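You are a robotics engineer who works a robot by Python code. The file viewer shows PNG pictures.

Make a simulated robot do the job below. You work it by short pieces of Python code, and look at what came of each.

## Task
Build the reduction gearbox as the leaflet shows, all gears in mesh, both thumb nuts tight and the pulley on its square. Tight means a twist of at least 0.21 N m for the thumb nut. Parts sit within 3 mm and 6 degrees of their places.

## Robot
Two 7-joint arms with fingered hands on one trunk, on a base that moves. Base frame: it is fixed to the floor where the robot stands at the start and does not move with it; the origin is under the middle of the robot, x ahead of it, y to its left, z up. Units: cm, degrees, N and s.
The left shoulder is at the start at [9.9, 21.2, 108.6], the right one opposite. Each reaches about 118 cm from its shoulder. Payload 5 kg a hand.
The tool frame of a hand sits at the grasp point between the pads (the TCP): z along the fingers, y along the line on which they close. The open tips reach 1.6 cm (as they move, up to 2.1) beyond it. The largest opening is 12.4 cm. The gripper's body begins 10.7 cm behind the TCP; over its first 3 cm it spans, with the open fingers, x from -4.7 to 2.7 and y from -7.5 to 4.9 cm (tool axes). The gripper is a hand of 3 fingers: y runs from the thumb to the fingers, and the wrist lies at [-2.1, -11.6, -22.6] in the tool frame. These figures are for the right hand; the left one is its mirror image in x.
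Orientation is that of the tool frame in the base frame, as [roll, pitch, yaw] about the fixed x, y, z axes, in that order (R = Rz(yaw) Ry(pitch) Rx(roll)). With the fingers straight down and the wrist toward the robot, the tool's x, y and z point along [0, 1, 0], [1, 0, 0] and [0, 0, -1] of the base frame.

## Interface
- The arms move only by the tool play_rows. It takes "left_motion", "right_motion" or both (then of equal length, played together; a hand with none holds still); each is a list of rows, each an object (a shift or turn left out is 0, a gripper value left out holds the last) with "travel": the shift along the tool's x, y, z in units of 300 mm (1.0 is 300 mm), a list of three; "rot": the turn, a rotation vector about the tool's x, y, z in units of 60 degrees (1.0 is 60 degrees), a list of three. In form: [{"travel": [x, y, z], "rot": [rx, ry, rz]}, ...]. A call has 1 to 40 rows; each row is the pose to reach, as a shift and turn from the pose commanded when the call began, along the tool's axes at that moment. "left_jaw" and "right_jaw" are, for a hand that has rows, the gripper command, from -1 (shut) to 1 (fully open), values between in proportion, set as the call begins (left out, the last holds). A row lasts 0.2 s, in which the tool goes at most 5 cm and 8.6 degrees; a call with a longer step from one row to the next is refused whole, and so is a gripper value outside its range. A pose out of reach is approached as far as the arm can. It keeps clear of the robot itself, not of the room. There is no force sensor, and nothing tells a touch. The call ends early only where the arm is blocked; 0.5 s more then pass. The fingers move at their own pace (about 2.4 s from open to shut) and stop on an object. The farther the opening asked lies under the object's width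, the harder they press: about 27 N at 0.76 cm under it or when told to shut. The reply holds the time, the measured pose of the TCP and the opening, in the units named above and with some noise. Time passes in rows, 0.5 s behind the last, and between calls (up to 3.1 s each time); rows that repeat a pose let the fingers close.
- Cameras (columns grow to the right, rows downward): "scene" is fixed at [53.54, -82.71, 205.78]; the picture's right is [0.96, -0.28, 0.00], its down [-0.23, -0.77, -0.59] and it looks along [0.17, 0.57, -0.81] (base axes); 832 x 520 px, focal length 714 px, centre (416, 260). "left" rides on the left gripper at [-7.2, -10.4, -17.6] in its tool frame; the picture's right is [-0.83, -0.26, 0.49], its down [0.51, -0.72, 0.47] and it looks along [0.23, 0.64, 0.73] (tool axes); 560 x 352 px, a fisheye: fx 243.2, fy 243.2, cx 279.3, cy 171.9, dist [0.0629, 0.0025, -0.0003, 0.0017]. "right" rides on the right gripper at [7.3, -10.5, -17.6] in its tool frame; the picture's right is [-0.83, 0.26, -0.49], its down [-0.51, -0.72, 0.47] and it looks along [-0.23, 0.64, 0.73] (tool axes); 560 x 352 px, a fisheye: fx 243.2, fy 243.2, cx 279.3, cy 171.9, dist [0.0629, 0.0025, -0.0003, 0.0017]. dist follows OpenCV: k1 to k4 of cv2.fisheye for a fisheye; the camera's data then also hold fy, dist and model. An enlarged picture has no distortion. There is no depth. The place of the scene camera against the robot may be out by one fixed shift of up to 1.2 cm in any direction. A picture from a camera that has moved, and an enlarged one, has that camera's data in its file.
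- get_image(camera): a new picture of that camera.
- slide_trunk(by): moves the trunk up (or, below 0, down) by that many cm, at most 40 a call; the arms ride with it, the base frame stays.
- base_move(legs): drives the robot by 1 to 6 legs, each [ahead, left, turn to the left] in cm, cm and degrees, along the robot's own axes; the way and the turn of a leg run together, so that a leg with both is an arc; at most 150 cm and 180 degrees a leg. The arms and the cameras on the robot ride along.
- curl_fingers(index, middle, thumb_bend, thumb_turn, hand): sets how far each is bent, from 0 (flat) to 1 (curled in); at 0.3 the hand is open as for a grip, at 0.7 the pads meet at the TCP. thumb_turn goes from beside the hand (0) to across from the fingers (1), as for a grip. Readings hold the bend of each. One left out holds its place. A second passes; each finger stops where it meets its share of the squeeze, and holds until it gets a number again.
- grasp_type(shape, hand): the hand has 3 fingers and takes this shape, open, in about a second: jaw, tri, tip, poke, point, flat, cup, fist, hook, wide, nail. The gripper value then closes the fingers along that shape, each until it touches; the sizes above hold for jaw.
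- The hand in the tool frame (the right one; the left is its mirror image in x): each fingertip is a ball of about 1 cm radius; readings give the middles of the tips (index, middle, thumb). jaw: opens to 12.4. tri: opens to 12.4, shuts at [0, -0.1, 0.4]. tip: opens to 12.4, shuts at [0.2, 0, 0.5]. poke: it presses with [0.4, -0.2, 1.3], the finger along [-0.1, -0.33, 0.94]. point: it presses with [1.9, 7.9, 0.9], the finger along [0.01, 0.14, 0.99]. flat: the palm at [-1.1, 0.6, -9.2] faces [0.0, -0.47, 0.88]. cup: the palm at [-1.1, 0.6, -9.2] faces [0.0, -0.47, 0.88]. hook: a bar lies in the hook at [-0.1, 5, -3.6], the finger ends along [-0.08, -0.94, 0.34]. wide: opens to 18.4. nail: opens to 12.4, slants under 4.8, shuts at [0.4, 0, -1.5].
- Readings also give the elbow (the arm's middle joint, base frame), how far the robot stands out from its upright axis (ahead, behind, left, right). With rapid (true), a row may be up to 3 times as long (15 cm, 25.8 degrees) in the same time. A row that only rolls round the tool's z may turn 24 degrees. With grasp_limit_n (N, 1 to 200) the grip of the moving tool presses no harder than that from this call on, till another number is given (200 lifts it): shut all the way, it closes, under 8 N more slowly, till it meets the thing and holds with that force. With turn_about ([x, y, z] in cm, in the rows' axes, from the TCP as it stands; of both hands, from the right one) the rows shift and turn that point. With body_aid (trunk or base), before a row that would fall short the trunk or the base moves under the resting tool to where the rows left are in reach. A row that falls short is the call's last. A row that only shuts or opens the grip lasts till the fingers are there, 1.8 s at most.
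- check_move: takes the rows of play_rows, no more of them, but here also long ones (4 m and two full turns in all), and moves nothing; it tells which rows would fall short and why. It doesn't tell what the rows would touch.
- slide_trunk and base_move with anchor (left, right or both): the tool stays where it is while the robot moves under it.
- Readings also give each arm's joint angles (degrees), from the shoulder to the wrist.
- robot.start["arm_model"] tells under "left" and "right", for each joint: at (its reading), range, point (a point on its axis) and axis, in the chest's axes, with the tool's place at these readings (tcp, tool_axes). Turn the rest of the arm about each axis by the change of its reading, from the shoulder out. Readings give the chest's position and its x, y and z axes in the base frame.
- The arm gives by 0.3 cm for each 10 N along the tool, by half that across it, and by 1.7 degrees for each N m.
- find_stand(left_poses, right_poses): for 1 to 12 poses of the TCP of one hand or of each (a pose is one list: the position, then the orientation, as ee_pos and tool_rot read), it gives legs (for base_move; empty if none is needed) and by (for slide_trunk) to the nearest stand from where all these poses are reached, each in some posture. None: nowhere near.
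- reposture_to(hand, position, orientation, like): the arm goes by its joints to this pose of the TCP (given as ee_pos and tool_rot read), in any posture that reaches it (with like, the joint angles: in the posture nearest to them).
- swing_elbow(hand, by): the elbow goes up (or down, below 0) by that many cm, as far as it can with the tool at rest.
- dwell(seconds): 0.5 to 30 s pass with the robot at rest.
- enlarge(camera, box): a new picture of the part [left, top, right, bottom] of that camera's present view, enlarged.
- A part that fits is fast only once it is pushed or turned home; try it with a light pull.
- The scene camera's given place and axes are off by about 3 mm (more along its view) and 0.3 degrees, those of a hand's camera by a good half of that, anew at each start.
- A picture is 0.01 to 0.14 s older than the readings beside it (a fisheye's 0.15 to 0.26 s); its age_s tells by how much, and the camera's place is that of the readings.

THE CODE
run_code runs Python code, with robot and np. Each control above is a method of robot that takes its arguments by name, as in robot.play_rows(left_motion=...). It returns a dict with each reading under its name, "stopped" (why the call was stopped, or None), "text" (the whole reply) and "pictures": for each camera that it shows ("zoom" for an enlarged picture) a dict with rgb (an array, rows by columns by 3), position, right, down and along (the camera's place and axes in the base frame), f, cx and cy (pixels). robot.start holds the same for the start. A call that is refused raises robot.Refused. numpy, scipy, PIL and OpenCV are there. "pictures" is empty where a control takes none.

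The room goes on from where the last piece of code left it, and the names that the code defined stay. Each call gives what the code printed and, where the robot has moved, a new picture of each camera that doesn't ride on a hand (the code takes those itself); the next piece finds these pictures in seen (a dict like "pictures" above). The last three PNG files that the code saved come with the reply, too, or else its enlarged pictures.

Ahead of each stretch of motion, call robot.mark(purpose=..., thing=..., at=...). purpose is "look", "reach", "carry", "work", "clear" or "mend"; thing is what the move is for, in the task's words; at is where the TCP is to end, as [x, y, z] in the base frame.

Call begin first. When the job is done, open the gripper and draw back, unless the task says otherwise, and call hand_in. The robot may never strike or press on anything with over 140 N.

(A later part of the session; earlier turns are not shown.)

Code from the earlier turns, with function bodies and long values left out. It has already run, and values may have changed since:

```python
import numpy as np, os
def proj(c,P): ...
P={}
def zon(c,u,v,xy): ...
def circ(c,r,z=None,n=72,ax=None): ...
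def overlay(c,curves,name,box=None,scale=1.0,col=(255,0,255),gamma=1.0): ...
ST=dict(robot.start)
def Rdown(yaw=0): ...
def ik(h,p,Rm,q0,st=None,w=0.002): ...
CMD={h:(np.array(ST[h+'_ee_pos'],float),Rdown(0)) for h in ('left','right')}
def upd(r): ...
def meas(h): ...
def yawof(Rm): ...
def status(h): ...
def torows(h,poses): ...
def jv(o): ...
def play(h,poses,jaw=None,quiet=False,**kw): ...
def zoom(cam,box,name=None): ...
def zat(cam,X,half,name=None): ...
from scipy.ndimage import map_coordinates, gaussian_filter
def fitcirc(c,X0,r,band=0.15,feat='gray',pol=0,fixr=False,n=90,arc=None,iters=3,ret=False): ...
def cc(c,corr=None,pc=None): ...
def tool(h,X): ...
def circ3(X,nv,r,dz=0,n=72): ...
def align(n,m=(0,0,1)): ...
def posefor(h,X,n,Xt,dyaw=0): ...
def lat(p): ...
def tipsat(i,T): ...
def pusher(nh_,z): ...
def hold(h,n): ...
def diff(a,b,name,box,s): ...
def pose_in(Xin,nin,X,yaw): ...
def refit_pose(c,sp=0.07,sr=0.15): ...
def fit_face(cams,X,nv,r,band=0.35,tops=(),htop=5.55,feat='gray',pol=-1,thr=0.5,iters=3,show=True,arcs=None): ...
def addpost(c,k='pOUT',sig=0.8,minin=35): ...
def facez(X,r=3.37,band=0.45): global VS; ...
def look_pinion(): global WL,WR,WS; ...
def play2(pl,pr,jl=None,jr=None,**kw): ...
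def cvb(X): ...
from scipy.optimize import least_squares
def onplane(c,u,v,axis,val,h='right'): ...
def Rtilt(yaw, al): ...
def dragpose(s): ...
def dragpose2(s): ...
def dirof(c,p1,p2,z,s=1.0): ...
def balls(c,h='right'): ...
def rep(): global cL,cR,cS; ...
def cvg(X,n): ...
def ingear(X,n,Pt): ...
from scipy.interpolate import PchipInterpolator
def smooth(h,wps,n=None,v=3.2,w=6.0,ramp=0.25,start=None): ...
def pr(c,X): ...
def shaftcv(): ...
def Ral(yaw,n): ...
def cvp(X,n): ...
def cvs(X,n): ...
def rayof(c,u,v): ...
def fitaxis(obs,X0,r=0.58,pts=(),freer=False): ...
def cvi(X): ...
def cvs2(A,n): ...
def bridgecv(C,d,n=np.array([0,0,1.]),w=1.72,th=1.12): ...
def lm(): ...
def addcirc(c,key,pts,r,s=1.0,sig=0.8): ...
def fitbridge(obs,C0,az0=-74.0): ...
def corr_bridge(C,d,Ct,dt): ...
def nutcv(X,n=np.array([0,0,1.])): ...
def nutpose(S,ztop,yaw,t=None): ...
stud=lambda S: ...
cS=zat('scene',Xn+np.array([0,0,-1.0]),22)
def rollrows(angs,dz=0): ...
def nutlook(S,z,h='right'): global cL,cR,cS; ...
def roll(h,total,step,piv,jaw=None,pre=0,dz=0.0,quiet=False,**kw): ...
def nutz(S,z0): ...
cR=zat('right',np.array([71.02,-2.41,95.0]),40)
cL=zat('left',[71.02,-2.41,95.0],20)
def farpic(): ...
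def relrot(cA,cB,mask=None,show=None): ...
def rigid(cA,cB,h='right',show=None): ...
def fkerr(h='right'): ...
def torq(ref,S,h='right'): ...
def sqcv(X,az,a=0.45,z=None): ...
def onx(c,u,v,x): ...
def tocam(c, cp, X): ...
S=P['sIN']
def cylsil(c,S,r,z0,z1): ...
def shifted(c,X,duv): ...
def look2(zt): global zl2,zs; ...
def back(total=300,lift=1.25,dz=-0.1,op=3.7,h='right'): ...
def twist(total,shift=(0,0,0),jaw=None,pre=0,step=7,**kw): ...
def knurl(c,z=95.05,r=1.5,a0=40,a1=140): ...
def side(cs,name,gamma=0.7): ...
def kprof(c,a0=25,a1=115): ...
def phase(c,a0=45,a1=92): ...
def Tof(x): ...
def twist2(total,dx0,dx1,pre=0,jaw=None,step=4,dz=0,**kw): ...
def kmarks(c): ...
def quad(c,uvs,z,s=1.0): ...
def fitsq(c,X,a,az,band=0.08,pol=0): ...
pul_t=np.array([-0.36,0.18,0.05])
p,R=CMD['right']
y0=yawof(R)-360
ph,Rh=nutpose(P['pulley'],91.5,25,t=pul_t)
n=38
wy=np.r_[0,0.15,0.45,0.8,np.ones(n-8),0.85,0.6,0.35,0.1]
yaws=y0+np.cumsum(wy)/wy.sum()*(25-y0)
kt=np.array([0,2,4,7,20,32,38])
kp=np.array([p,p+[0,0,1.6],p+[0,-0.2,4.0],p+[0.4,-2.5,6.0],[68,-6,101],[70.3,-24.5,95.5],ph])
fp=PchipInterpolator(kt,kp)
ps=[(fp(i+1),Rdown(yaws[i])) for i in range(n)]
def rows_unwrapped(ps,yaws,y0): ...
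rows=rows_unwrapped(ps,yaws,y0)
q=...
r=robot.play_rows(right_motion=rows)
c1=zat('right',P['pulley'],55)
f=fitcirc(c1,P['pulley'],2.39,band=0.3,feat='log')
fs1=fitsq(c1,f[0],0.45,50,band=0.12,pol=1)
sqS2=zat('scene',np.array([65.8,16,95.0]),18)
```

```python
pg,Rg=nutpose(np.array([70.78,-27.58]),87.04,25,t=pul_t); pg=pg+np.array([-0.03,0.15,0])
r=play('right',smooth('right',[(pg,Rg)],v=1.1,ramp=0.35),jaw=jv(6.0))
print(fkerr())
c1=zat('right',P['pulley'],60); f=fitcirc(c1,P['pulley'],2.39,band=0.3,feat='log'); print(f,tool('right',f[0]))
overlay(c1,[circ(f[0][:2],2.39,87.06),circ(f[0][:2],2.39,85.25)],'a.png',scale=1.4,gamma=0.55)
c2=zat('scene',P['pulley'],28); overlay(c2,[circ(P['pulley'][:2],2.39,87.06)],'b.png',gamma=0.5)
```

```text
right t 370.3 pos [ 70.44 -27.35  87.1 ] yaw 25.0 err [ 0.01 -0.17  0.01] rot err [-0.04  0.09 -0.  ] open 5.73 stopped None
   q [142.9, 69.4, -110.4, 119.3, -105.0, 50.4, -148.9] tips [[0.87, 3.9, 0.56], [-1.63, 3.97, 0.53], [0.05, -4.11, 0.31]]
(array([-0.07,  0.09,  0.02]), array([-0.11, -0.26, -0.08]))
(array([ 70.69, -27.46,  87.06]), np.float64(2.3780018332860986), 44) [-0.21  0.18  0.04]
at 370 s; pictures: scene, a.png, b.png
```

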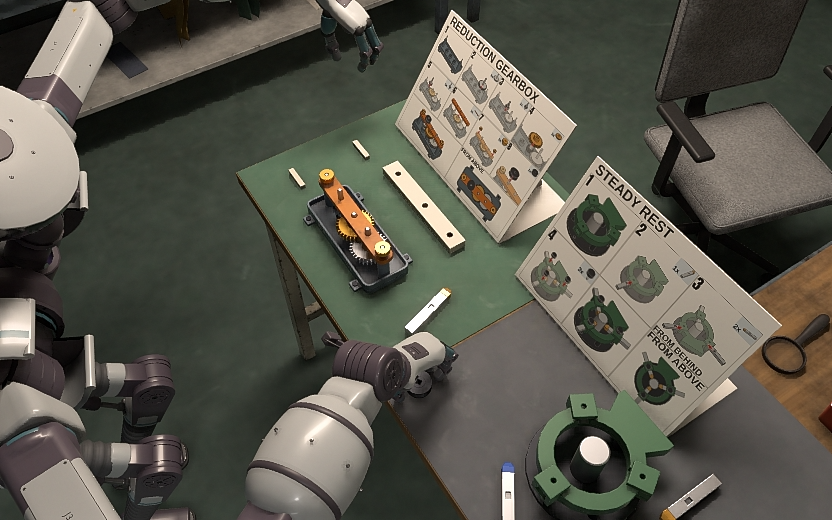

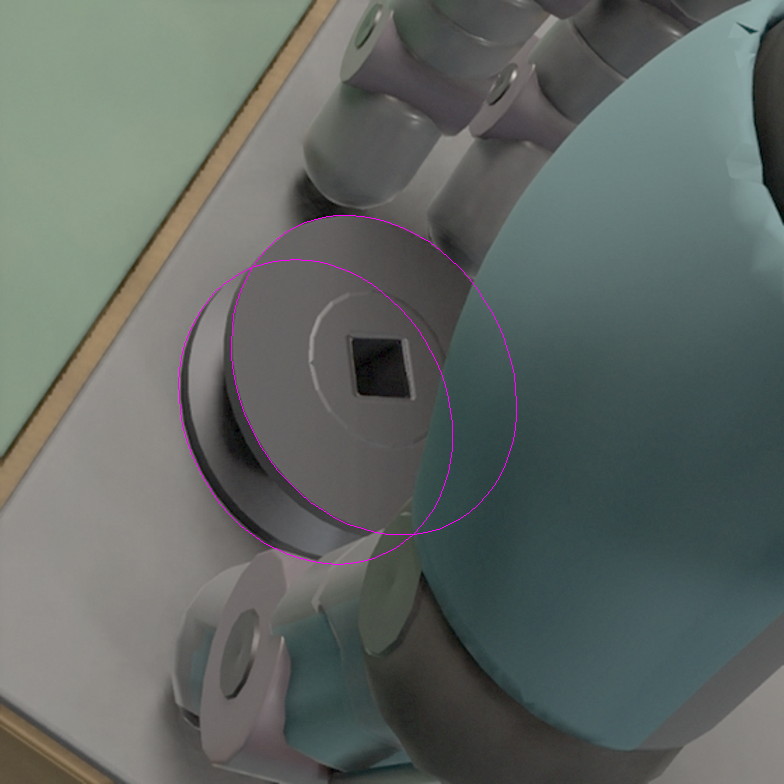

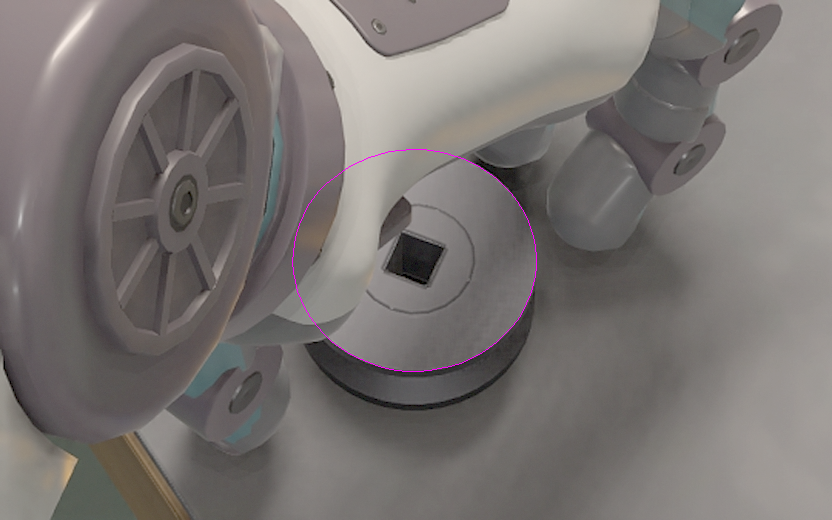

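```python
p,R=CMD['right']; pt=p+R@np.array([0.08,0,0.07])
r=play('right',[(pt,R)]*4,jaw=jv(3.55),grasp_limit_n=18); print(fkerr())
c1=zat('right',P['pulley'],60); f=fitcirc(c1,P['pulley'],2.39,band=0.3,feat='log'); print(f,tool('right',f[0]))
overlay(c1,[circ(f[0][:2],2.39,87.06),circ(f[0][:2],2.39,85.25)],'a.png',scale=1.4,gamma=0.55)
c2=zat('scene',P['pulley'],28); overlay(c2,[circ(P['pulley'][:2],2.39,87.06),circ(P['pulley'][:2],2.39,85.25)],'b.png',gamma=0.5)
```

```text
right t 371.6 pos [ 70.44 -27.35  86.97] yaw 25.0 err [ 0.04 -0.24 -0.05] rot err [-0.04  0.09 -0.  ] open 4.11 stopped None
   q [142.9, 69.3, -110.3, 119.3, -105.1, 50.4, -148.7] tips [[0.85, 2.76, 0.55], [-1.57, 3.03, 0.54], [-0.03, -3.06, 0.37]]
(array([-0.02, -0.02, -0.02]), array([ 0.01, -0.23,  0.09]))
(array([ 70.66, -27.6 ,  87.06]), np.float64(2.373240804418334), 45) [-0.32  0.1  -0.09]
at 372 s; pictures: scene, a.png, b.png
```

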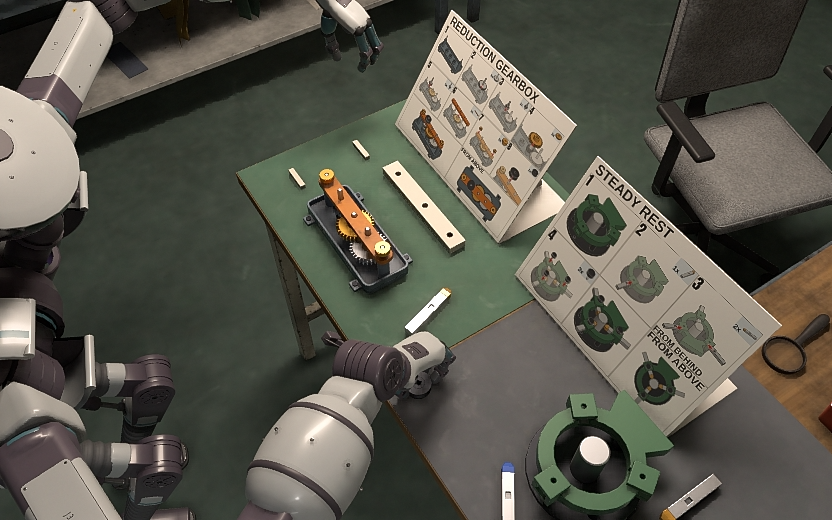

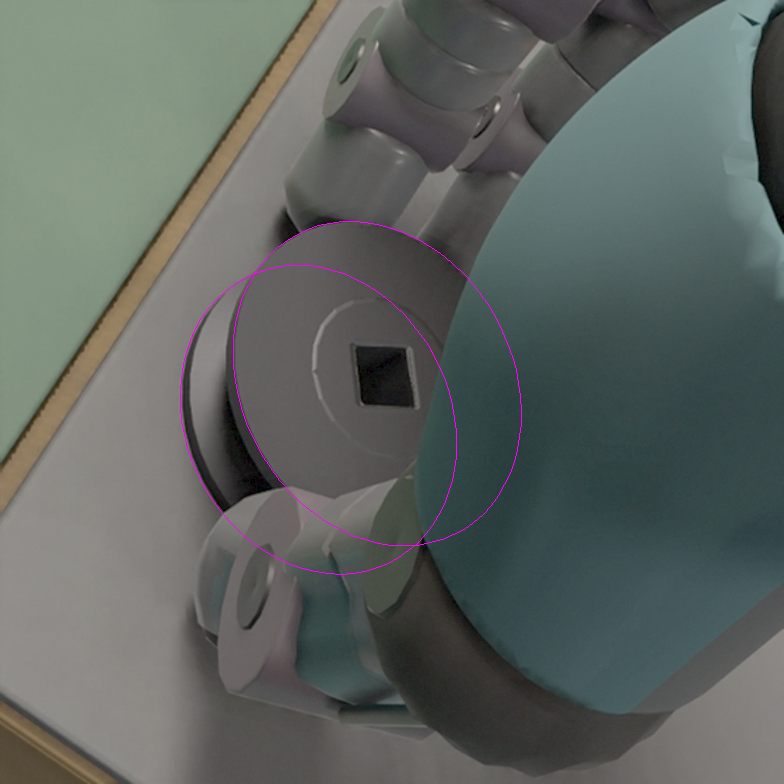

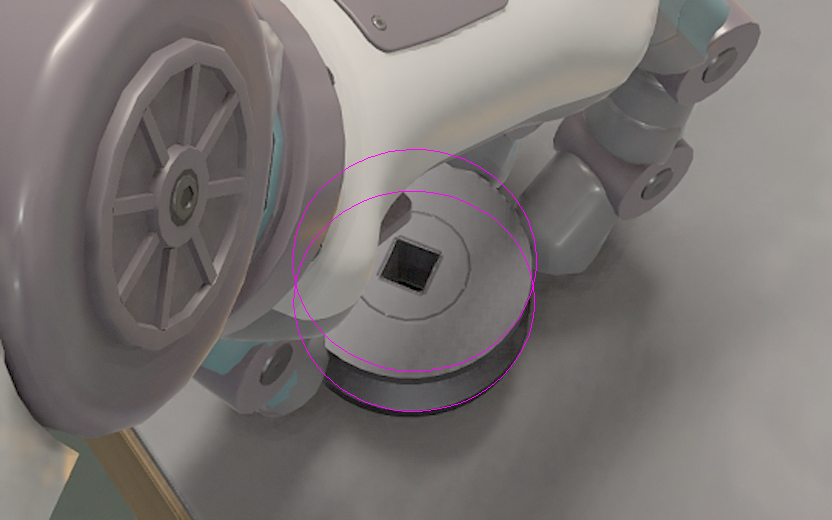

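```python
p,R=CMD['right']
robot.mark(purpose='carry',thing='pulley',at=[66.3,14.0,98.7])
r=play('right',smooth('right',[(p+[0,0,2.0],R),(p+[0,0.6,4.5],R)],v=1.2,ramp=0.35))
pm,Rm=meas('right'); Xp=pm+Rm@np.array([-0.32,0.1,-0.03])
c1=zat('right',Xp,60); f=fitcirc(c1,Xp,2.39,band=0.3,feat='log'); print(f,tool('right',f[0]))
overlay(c1,[circ(f[0][:2],2.39,Xp[2]),circ(f[0][:2],2.39,Xp[2]-1.81)],'a.png',scale=1.4,gamma=0.55)
c2=zat('scene',Xp,28); f2=fitcirc(c2,Xp,1.19,band=0.3); print(f2)
overlay(c2,[circ(f2[0][:2],2.39,Xp[2]),circ(f2[0][:2],2.39,Xp[2]-1.81)],'b.png',gamma=0.5)
```

```text
right t 373.2 pos [ 70.47 -26.54  91.66] yaw 25.0 err [ 0.07 -0.03  0.14] rot err [-0.04  0.09 -0.  ] open 3.94 stopped None
   q [146.1, 68.7, -108.4, 119.2, -101.0, 54.1, -149.6] tips [[0.89, 2.7, 0.5], [-1.48, 3.01, 0.55], [-0.04, -3.09, 0.35]]
(array([ 70.64, -27.06,  91.69]), np.float64(2.356341969331193), 36) [-0.54 -0.07 -0.03]
(array([ 70.6 , -27.22,  91.69]), np.float64(1.183552149870566), 55)
at 373 s; pictures: scene, a.png, b.png
```

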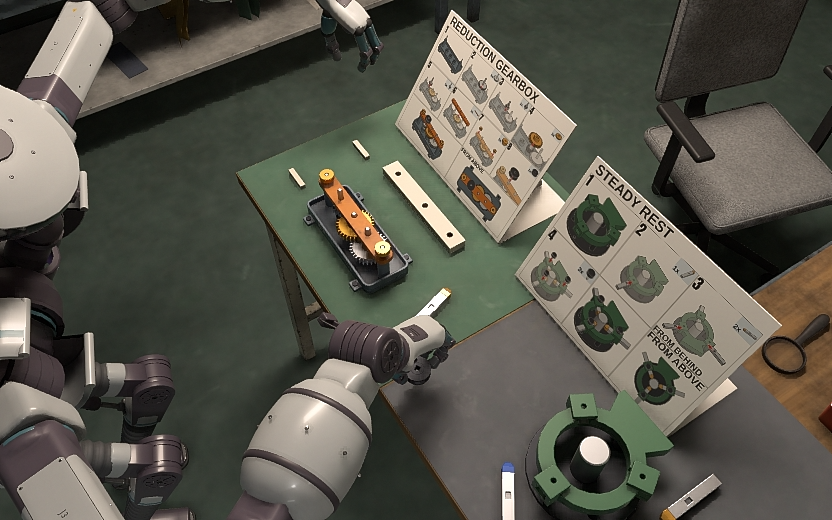

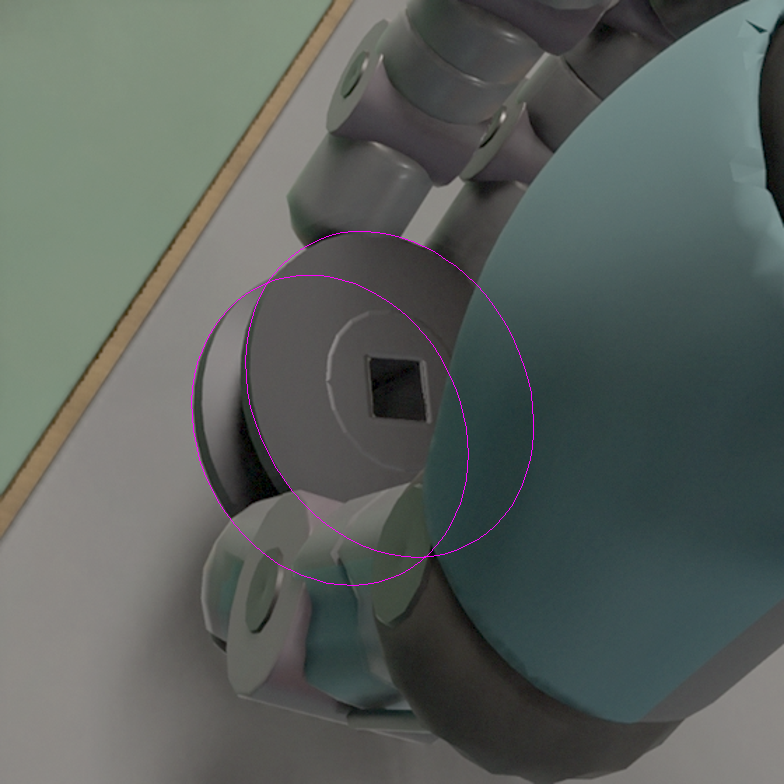

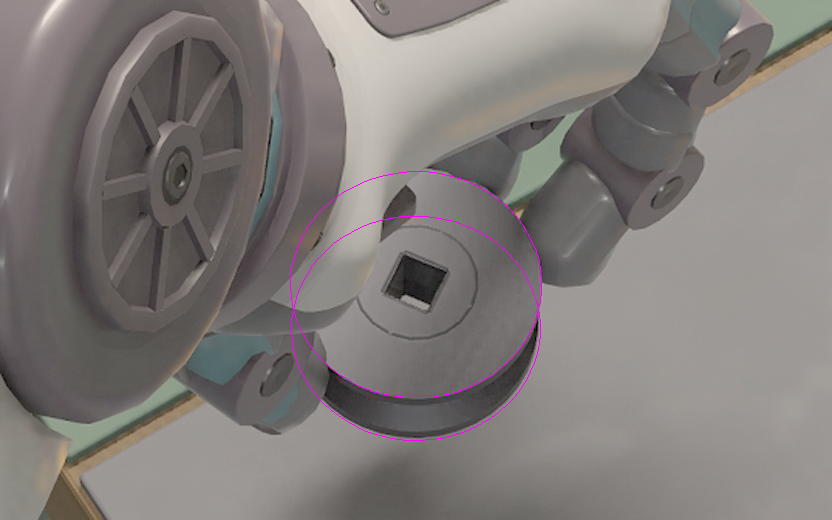

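```python
print(fitsq(c1,f[0],0.45,50,band=0.12,pol=1), fitsq(c2,f2[0],0.45,50,band=0.12,pol=1))
p,R=CMD['right']
SQ=np.array([66.43,13.63,96.25])
pul_t=np.array([-0.45,0.05,0.0])
ph,Rh=nutpose(SQ,98.6,7,t=pul_t); ph=ph+np.array([0.0,0.15,0])
robot.mark(purpose='carry',thing='pulley',at=[float(x) for x in ph])
ps=smooth('right',[(p+[-0.4,6,6.5],Rdown(22)),(np.array([68.3,-5,101.8]),Rdown(14)),(ph+[0.2,-1.8,2.2],Rdown(7.5)),(ph,Rh)],v=3.2)
print(len(ps)); r=play('right',ps)
def pulcv(X,az=32.7): return [circ(X[:2],2.39,X[2]),circ(X[:2],2.39,X[2]-1.81),sqcv(X,az,0.45)]
def pullook(z):
    global cS,cR,cL
    X=np.array([SQ[0],SQ[1],z])
    cS=zat('scene',X+[0,0,-1.5],24); cR=zat('right',X+[0,0,-1],62); cL=zat('left',X+[0,0,-1.8],24)
    cv=pulcv(X)+[(sqcv([SQ[0],SQ[1],96.07],32.7,0.4),(0,255,255)),(circ(SQ[:2],0.66,93.58),(0,255,255)),(circ(S[:2],0.3,95.53),(0,255,255))]
    overlay(cS,cv,'a.png',gamma=0.55); overlay(cR,cv,'b.png',scale=1.4,gamma=0.55); overlay(cL,cv,'c.png',scale=1.4,gamma=0.55)
pullook(98.6)
```

```text
(array([ 70.62, -27.1 ,  91.69]), 49.6, 0.441, 45) (array([ 70.6 , -27.2 ,  91.69]), 49.5, 0.452, 49)
19
right t 377.5 pos [66.41 14.02 98.65] yaw 7.3 err [ 0.08 -0.2   0.05] rot err [ 0.05 -0.4   0.3 ] open 3.94 stopped None
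   q [149.8, 18.9, -100.0, 113.9, -107.8, 78.0, -88.4] tips [[0.89, 2.7, 0.5], [-1.48, 3.01, 0.55], [-0.04, -3.09, 0.35]]
at 378 s; pictures: scene, a.png, b.png, c.png
```

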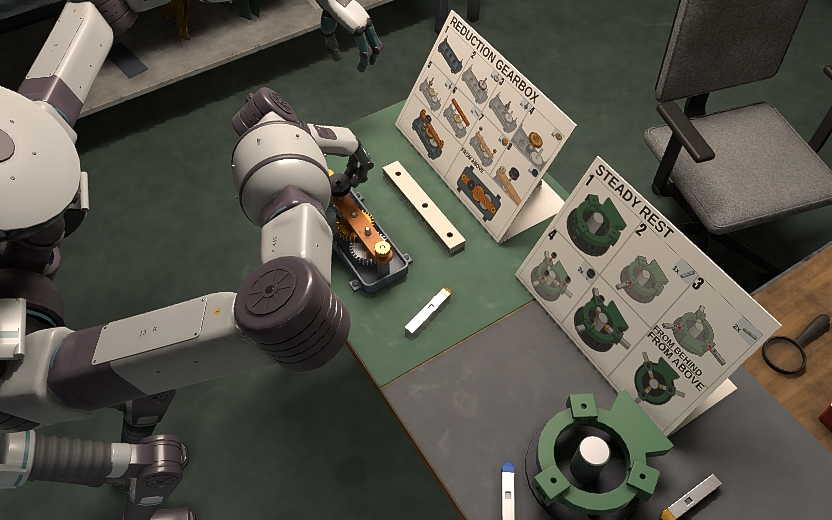

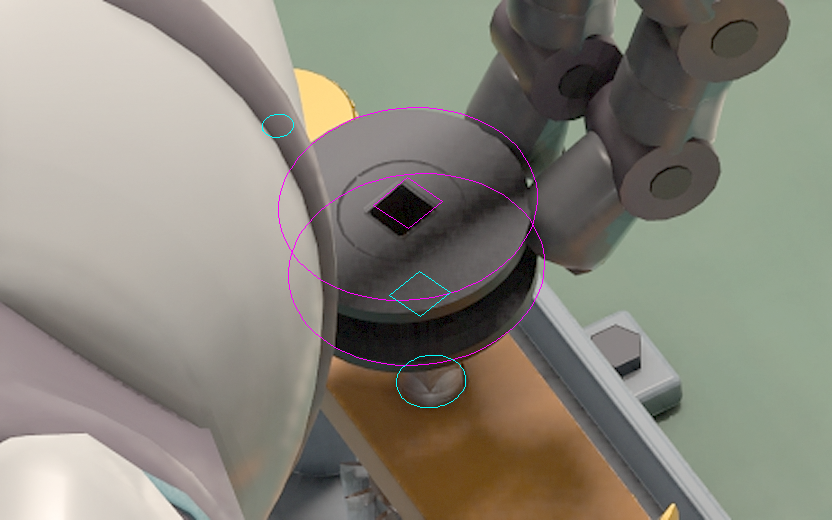

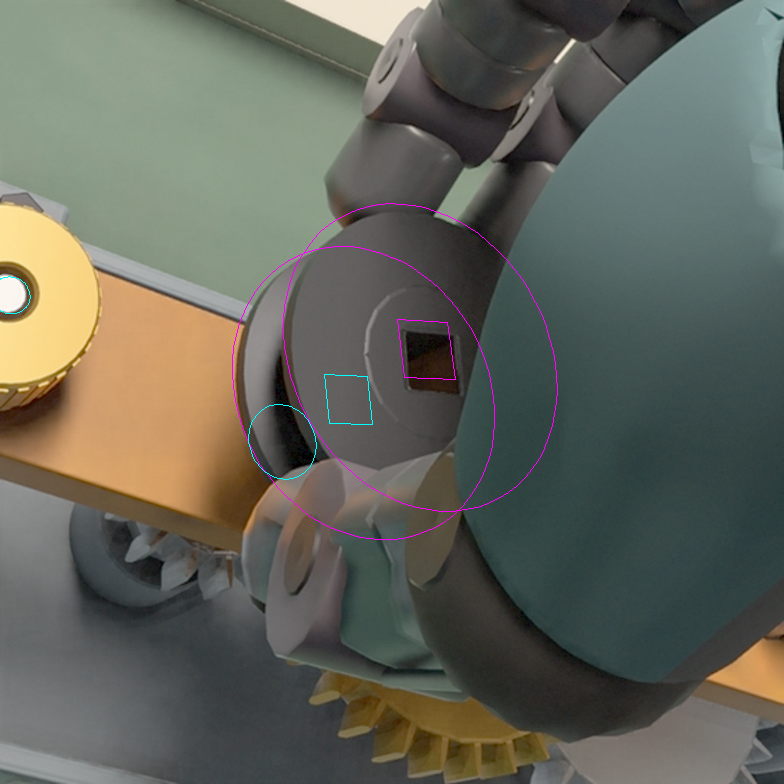

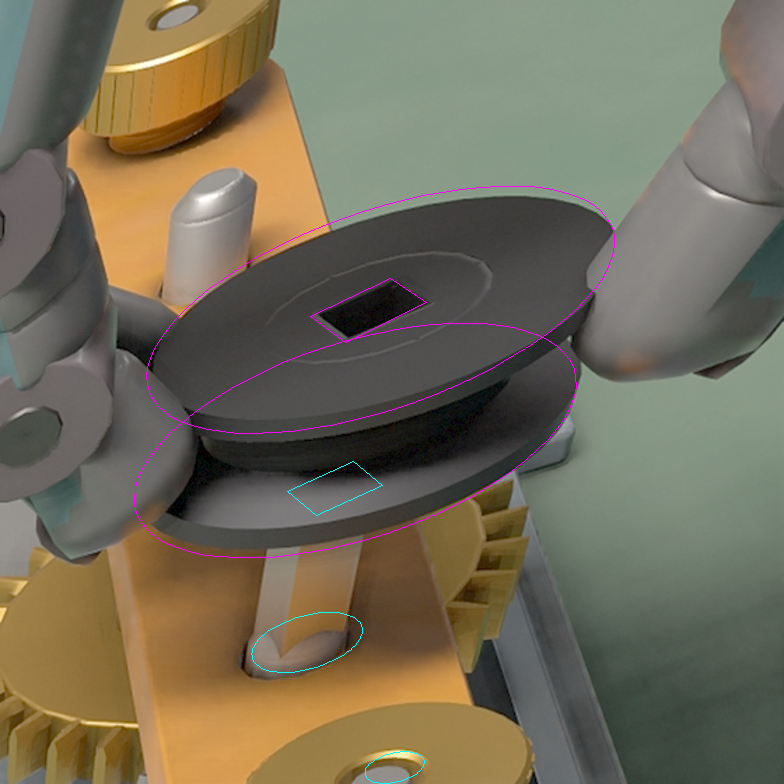

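```python
def edgefit(views,x0,rad=2.39,it=4,band=8):
    # views: (cam, dz, arc0, arc1, r); x=(X,Y,Z,nx,ny)
    x=np.array(x0,float)
    def ring(x,dz,th,r):
        n=np.array([x[3],x[4],1.]); n/=np.linalg.norm(n); a=np.array([1,0,0.])-n*n[0]; a/=np.linalg.norm(a); b=np.cross(n,a)
        return x[:3]+n*dz+r*(np.outer(np.cos(th),a)+np.outer(np.sin(th),b))
    for k in range(it):
        obs=[]
        for c,dz,a0,a1,r,off in views:
            g=gaussian_filter(60*np.log(np.asarray(c['rgb']).astype(float)+10),(0.8,0.8,0)); th=np.radians(np.arange(a0,a1,4.0)); K=cc(c)
            uv=proj(K,ring(x,dz,th,r))+off; t=proj(K,ring(x,dz,th+0.01,r))+off-uv; t/=np.linalg.norm(t,axis=1)[:,None]; nn=np.stack([t[:,1],-t[:,0]],1)
            ds=np.linspace(-band,band,int(8*band)+1); Q=uv[:,None]+nn[:,None]*ds[None,:,None]-0.5
            v=np.stack([map_coordinates(g[...,j],[Q[...,1],Q[...,0]],order=1) for j in range(3)],-1); d=np.linalg.norm(np.gradient(v,axis=1),axis=2)
            i=d.argmax(1); obs.append((K,dz,th,r,off,uv+nn*ds[i][:,None],nn))
        def f(x): return np.concatenate([((proj(K,ring(x,dz,th,r))+off-E)*nn).sum(1) for K,dz,th,r,off,E,nn in obs])
        s=least_squares(f,x,loss='cauchy',f_scale=0.6); x=s.x; band=max(2.5,band*0.6)
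    print('centre',x[:3].round(3),'tilt deg',np.degrees(x[3:5]).round(2),'inliers',(np.abs(s.fun)<1).sum(),'/',len(s.fun))
    return x
def puldraw(x,az):
    n=np.array([x[3],x[4],1.]); n/=np.linalg.norm(n); Ra=align(n).T
    sq=np.array([x[:3]+Ra@(q-x[:3]) for q in sqcv(x[:3],az,0.45)])
    return [circ3(x[:3],n,2.39,0),circ3(x[:3],n,2.39,-1.81),sq],n
# register hand views on the IN stud's top
fR=fitcirc(zat('right',np.array([S[0],S[1],95.53]),14),np.array([S[0],S[1],95.53]),0.3,band=0.15,pol=-1); print('stud R',fR[0]-[S[0],S[1],95.53])
zL=zat('left',np.array([65.8,16,95.0]),18); fL=fitcirc(zL,np.array([S[0]+0.05,S[1]+0.1,95.6]),1.45,band=0.25,feat='brass',arc=(190,350),fixr=True); print('nut L',fL)
overlay(zL,[circ(S[:2],0.3,95.53),circ(S[:2],1.43,95.6)]+[np.array([[q[0],q[1],93.9],[q[0],q[1],96.07]]) for q in sqcv(SQ,32.7,0.4)[:4]],'c.png',scale=1.4,gamma=0.7)
x0=[66.35,13.45,98.6,0,-0.06]
xs=edgefit([(cS,0,-60,150,2.39,np.zeros(2)),(cS,-1.81,-120,-30,2.39,np.zeros(2)),(cS,0,-180,180,1.19,np.zeros(2))],x0)
xl=edgefit([(cL,0,200,340,2.39,np.zeros(2)),(cL,-1.81,50,170,2.39,np.zeros(2)),(cL,-0.25,60,160,2.39,np.zeros(2))],[66.43,13.63,98.6,0,-0.06],band=5)
overlay(cS,puldraw(xs,32.7)[0],'a.png',gamma=0.55); overlay(cL,puldraw(xl,32.7)[0],'b.png',scale=1.4,gamma=0.55)
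```

```text
stud R [-0.02  0.07  0.  ]
nut L (array([64.96, 19.34, 95.6 ]), 1.45, 79)
centre [66.29 13.55 98.55] tilt deg [-0.63 -2.96] inliers 110 / 166
centre [66.38 12.91 98.15] tilt deg [-1.48 -1.96] inliers 74 / 90
at 378 s; pictures: c.png, a.png, b.png
```

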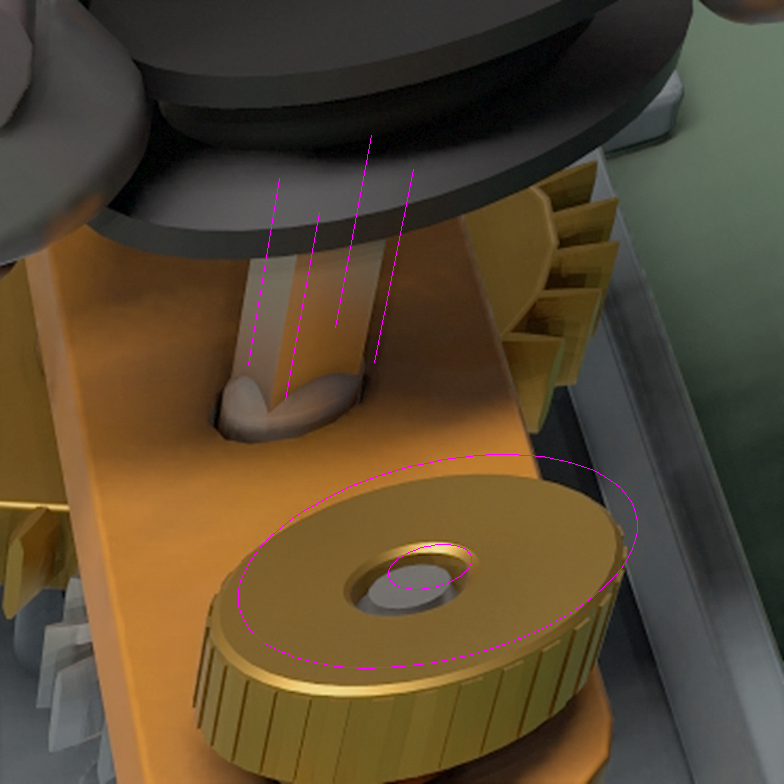

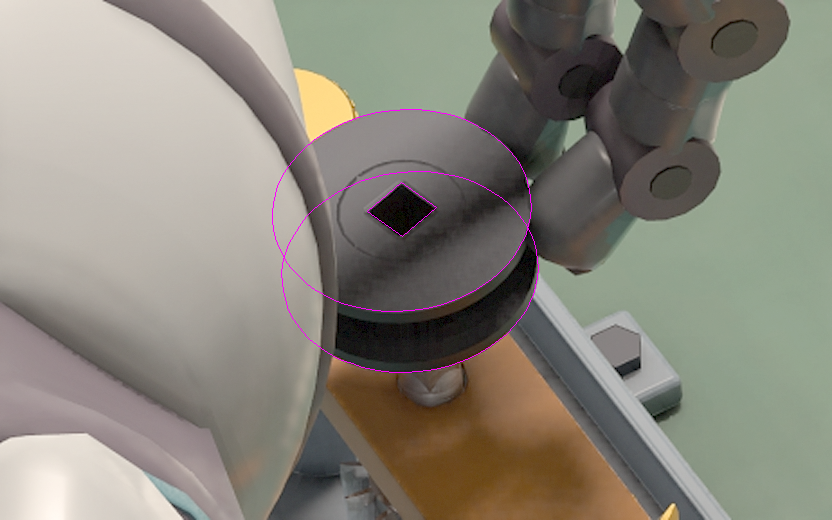

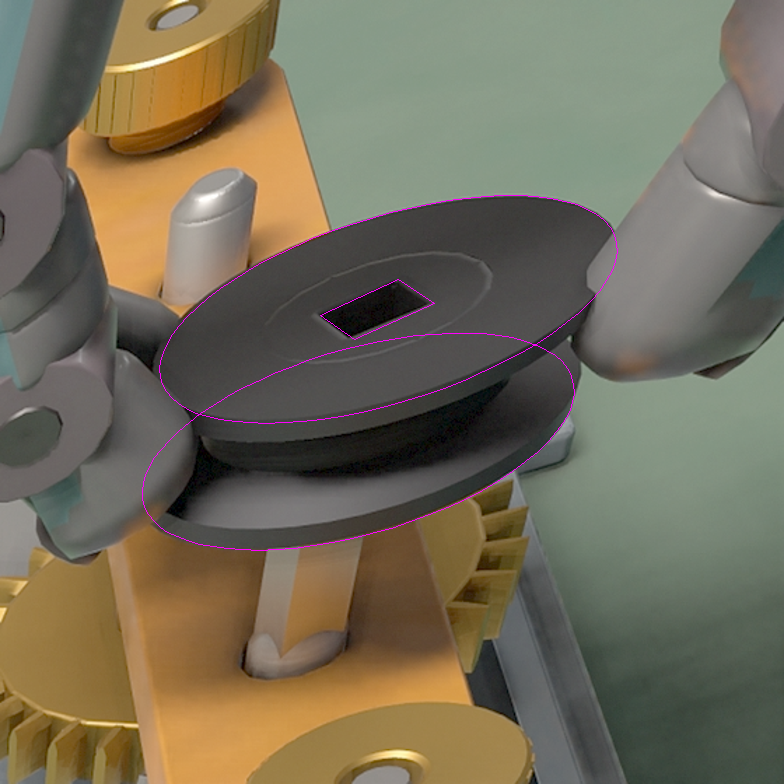

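```python
offL=np.array([-8.5,8.0]); offR=proj(cc(cR),fR[0])-proj(cc(cR),np.array([S[0],S[1],95.53])); print(offR)
VS=[(cS,0,-60,150,2.39,np.zeros(2)),(cS,-1.81,-120,-30,2.39,np.zeros(2)),(cS,-0.25,-120,-40,2.39,np.zeros(2))]
VL=[(cL,0,200,340,2.39,offL),(cL,-1.81,50,170,2.39,offL),(cL,-0.25,60,160,2.39,offL)]
VR=[(cR,0,-20,130,2.39,offR),(cR,-1.81,70,150,2.39,offR)]
xa=edgefit(VS+VL,[66.3,13.55,98.55,-0.01,-0.05],band=5)
xb=edgefit(VS+VR,[66.3,13.55,98.55,-0.01,-0.05],band=5)
xc=edgefit(VS+VL+VR,xa,band=4)
print(fitsq(cS,xc[:3],0.45,32,pol=1),fitsq(cR,xc[:3],0.45,32,band=0.12,pol=1))
n=np.array([xc[3],xc[4],1.]); n/=np.linalg.norm(n); print('bottom centre off',xc[:3]-1.81*n-SQ, 'in tool',tool('right',xc[:3]))
overlay(cS,puldraw(xc,32.7)[0],'a.png',gamma=0.55); overlay(cL,puldraw(xc,32.7)[0],'b.png',scale=1.4,gamma=0.55); overlay(cR,puldraw(xc,32.7)[0],'c.png',scale=1.4,gamma=0.55)
```

```text
[-3.18 -1.38]
centre [66.28 13.48 98.61] tilt deg [-1.48 -2.85] inliers 117 / 186
centre [66.28 13.42 98.69] tilt deg [-0.88 -2.95] inliers 108 / 154
centre [66.28 13.48 98.61] tilt deg [-1.56 -2.84] inliers 125 / 244
(array([66.27, 13.47, 98.61]), 31.2, 0.46, 56) (array([66.3 , 13.47, 98.61]), 31.8, 0.446, 39)
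bottom centre off [-0.1  -0.06  0.56] in tool [-0.52 -0.2   0.03]
at 378 s; pictures: a.png, b.png, c.png
```

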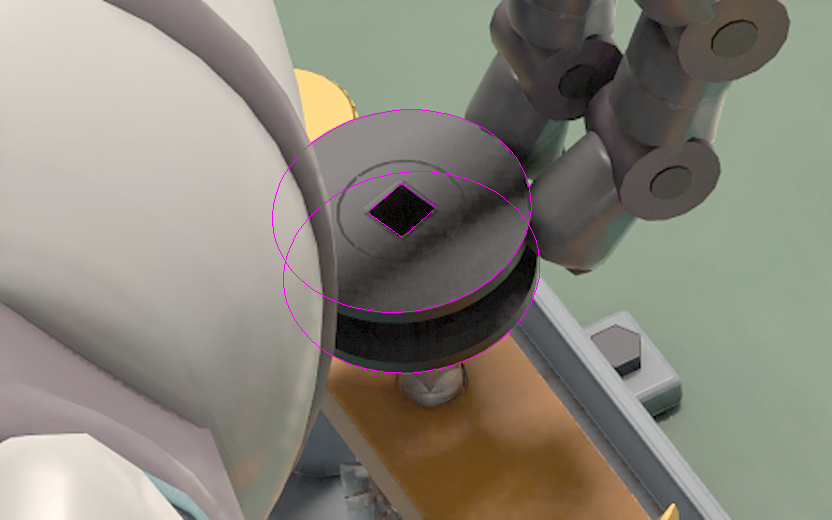

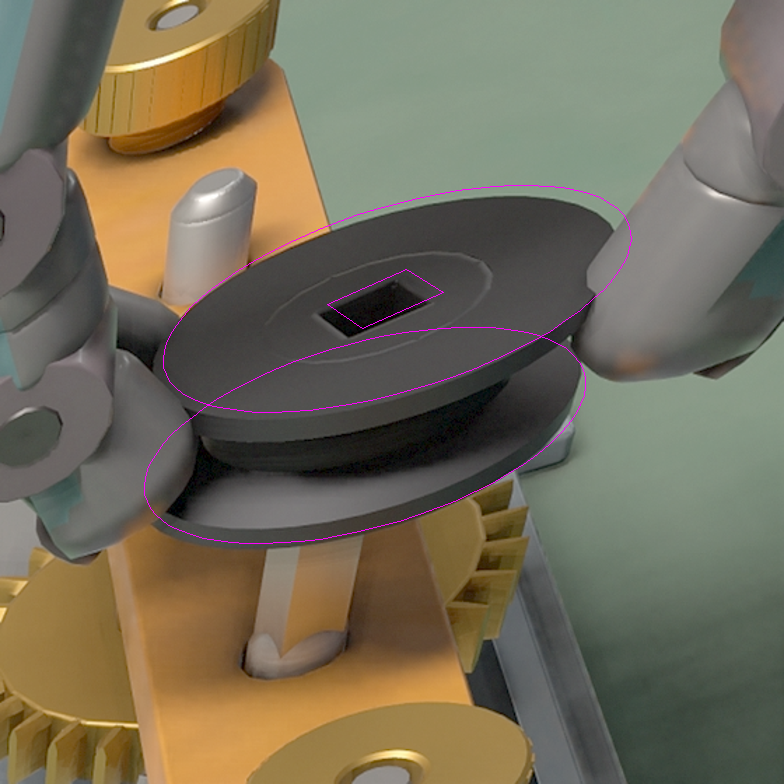

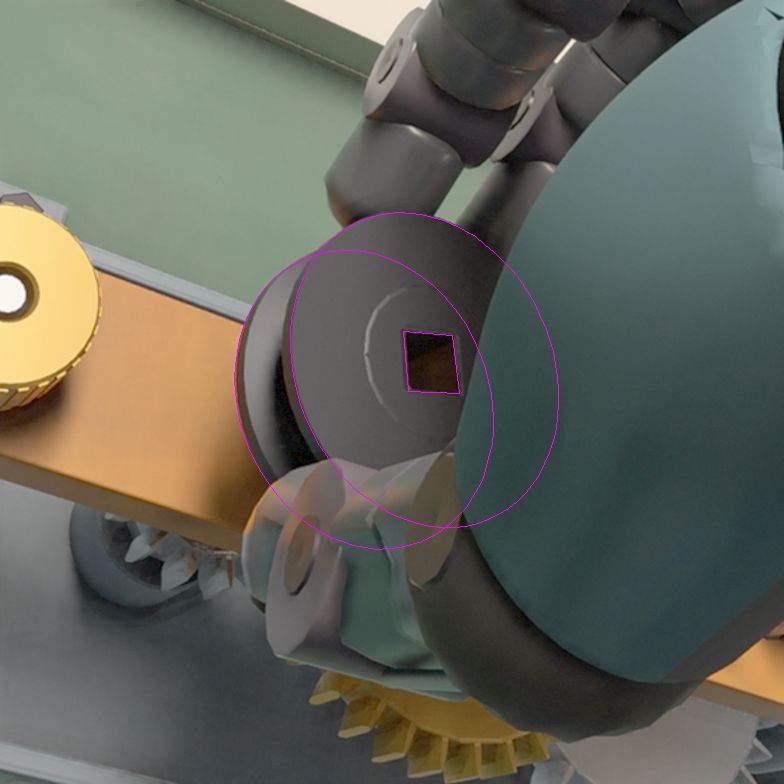

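```python
X=np.array([66.28,13.47,98.62]); n=np.array([np.radians(-1.3),np.radians(-2.9),1.]); n/=np.linalg.norm(n)
p1,R1=posefor('right',X,n,[66.43,13.63,98.4],dyaw=1.2)
ref=fkerr(); print(ref)
pa=smooth('right',[(p1,R1)],n=3)
ps=pa+[(p1+[0,0,-d],R1) for d in (0.15,0.35,0.6,0.8,0.9)]
r=play('right',ps); print(fkerr())
pullook(97.5)
xs=edgefit([(cS,0,-60,150,2.39,np.zeros(2)),(cS,-1.81,-120,-30,2.39,np.zeros(2)),(cS,-0.25,-120,-40,2.39,np.zeros(2))],[66.43,13.63,97.5,0,0],band=5)
```

```text
(array([ 0.02, -0.38,  0.21]), array([ 0.  , -0.27,  0.01]))
right t 379.5 pos [66.5  14.22 97.32] yaw 8.3 err [ 0.04 -0.16 -0.12] rot err [-0.18 -0.07  0.16] open 3.93 stopped None
   q [149.3, 17.2, -100.7, 111.8, -106.3, 78.8, -91.6] tips [[0.89, 2.7, 0.5], [-1.48, 3.01, 0.55], [-0.04, -3.09, 0.35]]
(array([-0.17, -0.1 ,  0.19]), array([ 0.13, -0.18, -0.03]))
centre [ 66.01  10.34 101.22] tilt deg [0.98 4.41] inliers 68 / 96
at 379 s; pictures: scene, a.png, b.png, c.png
```

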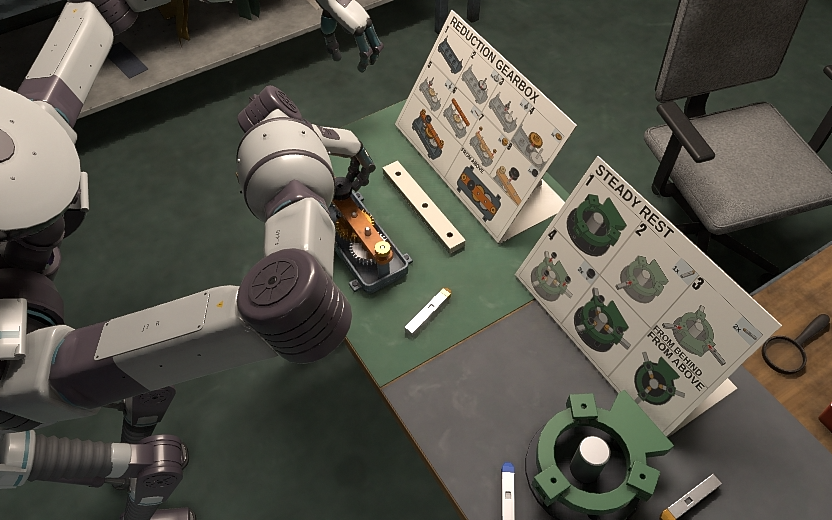

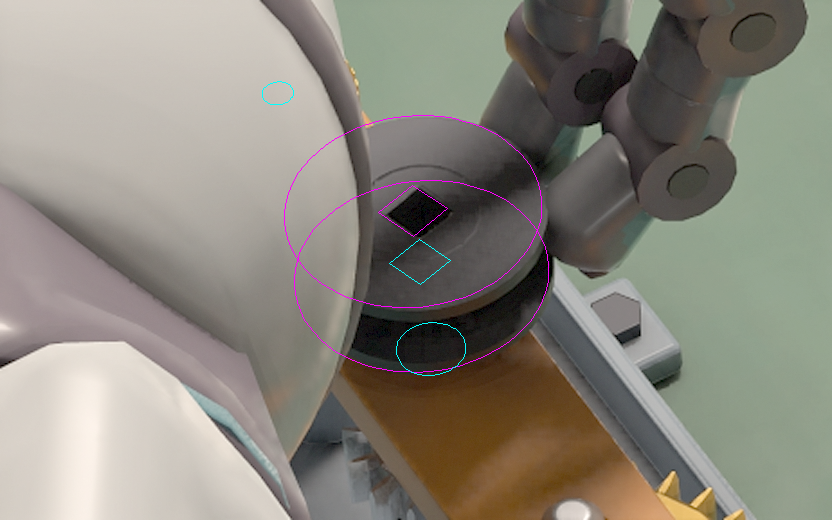

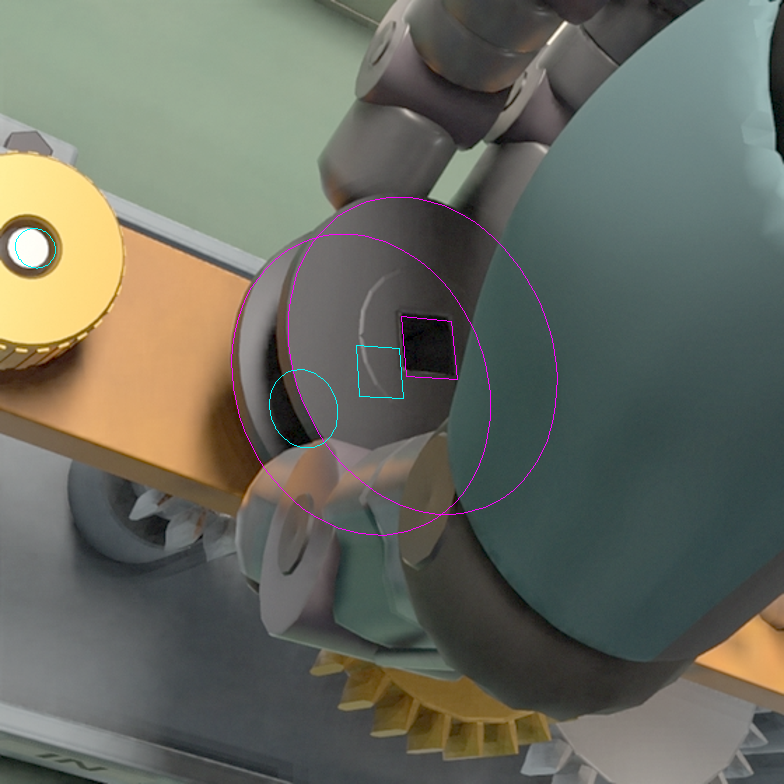

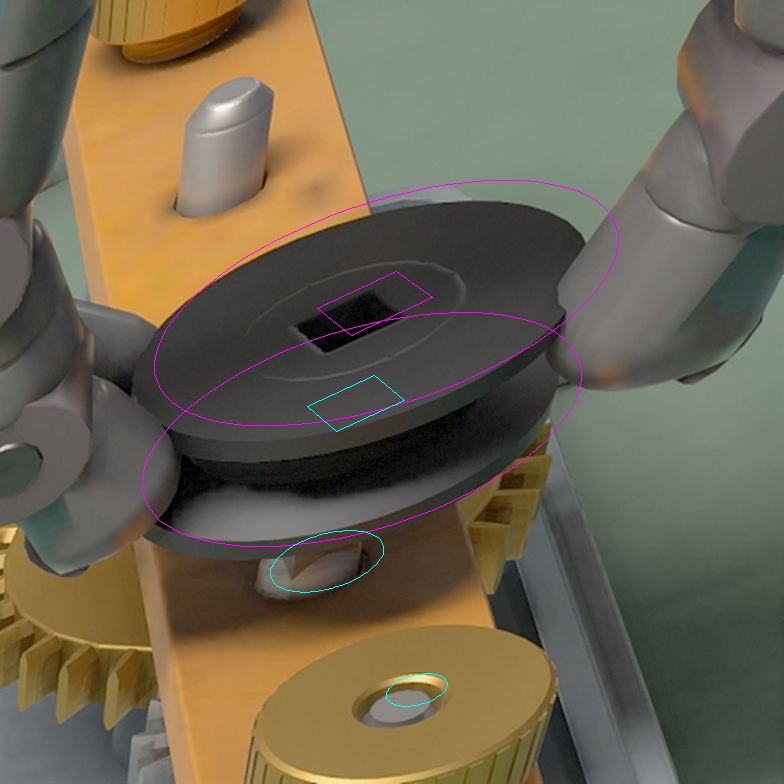

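```python
p,R=CMD['right']
r=play('right',[(p+[-0.06,0,-d],R) for d in (0.2,0.5,0.85,1.2,1.45,1.6,1.7)]); print(fkerr(),CMD['right'][0])
pullook(95.8)
```

```text
right t 381.3 pos [66.47 14.21 95.71] yaw 8.3 err [ 0.07 -0.17 -0.03] rot err [-0.29  0.02  0.16] open 3.99 stopped None
   q [148.3, 17.0, -101.4, 112.2, -107.6, 78.5, -90.8] tips [[0.92, 2.58, 0.38], [-1.53, 2.87, 0.5], [-0.04, -3.09, 0.35]]
(array([-0.28, -0.03,  0.26]), array([ 0.1 , -0.14,  0.21])) [66.4  14.38 95.74]
at 381 s; pictures: scene, a.png, b.png, c.png
```

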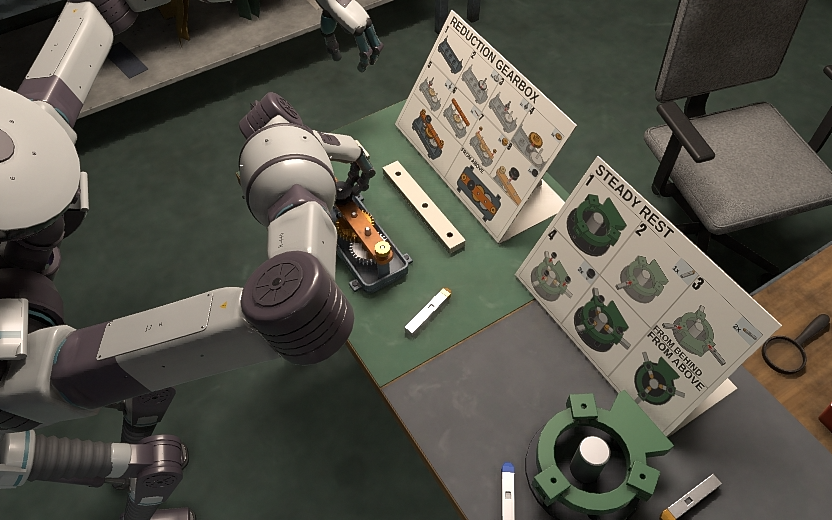

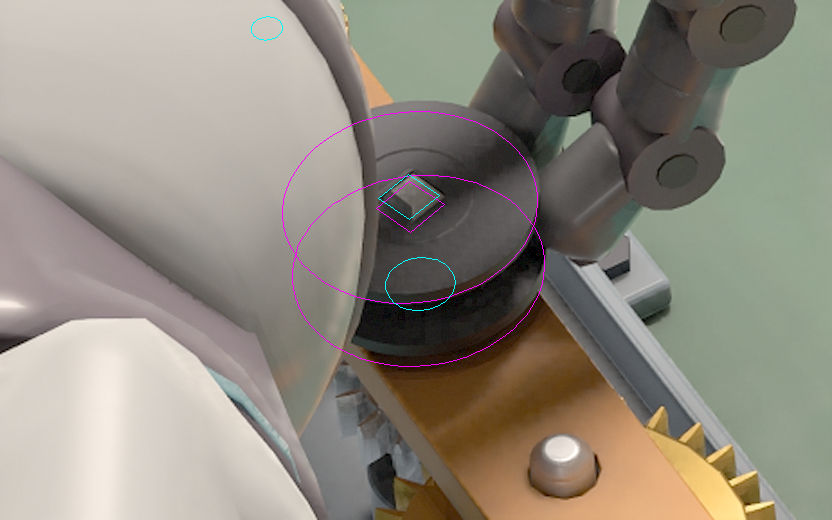

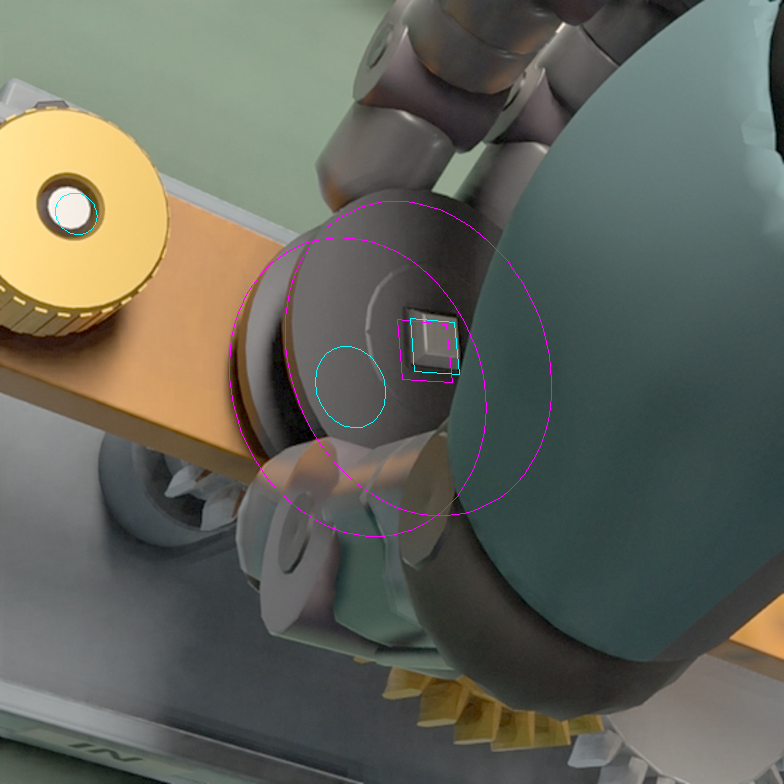

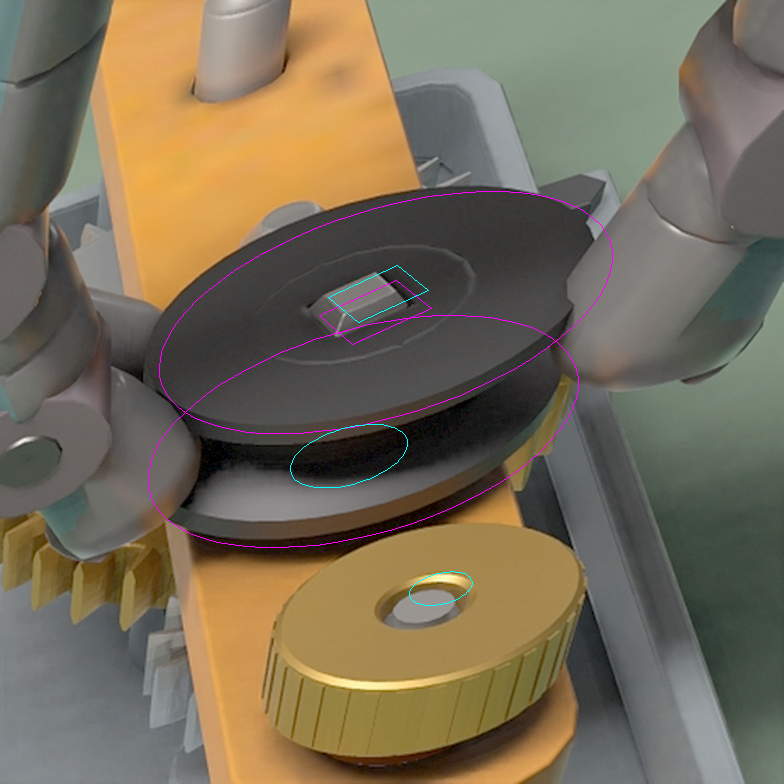

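```python
def pultop():
    c=zat('scene',np.array([SQ[0],SQ[1],95.3]),20)
    f=fitcirc(c,np.array([SQ[0],SQ[1],96.05]),2.39,band=0.25,feat='log',fixr=True,arc=(-100,110))
    uv=np.array(proj(cc(c),f[0])).ravel()[:2]
    return c,f,zon(c,uv[0],uv[1],SQ[:2])
cA,fa,za=pultop(); print(fa,za)
p,R=CMD['right']
robot.mark(purpose='work',thing='pulley',at=[float(x) for x in p+[0,0,-0.35]])
r=play('right',[(p+[0,0,-d],R) for d in (0.12,0.25,0.35,0.35)]); print(fkerr())
cB,fb,zb=pultop(); print(fb,zb)
side([cA,cB],'a.png',0.55)
zoom('scene',[410,105,450,145],'b.png')
cL=zat('left',SQ+[0,0,-1.2],20); overlay(cL,[],'c.png',scale=1.4,gamma=0.55)
```

```text
(array([66.5 , 13.67, 96.05]), 2.39, 76) (np.float64(96.10103285560957), np.float64(0.06822663016515651))
right t 382.4 pos [66.51 14.32 95.46] yaw 8.3 err [ 0.11 -0.06  0.07] rot err [-0.27 -0.08  0.16] open 3.93 stopped None
   q [148.0, 16.9, -101.7, 112.3, -108.1, 78.3, -90.4] tips [[0.95, 2.48, 0.4], [-1.58, 2.87, 0.43], [0.07, -2.99, 0.34]]
(array([-0.22, -0.05,  0.23]), array([ 0.14, -0.06,  0.03]))
(array([66.53, 13.42, 96.05]), 2.39, 75) (np.float64(95.8343794595812), np.float64(0.12780382856477118))
at 382 s; pictures: scene, a.png, b.png, c.png
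```

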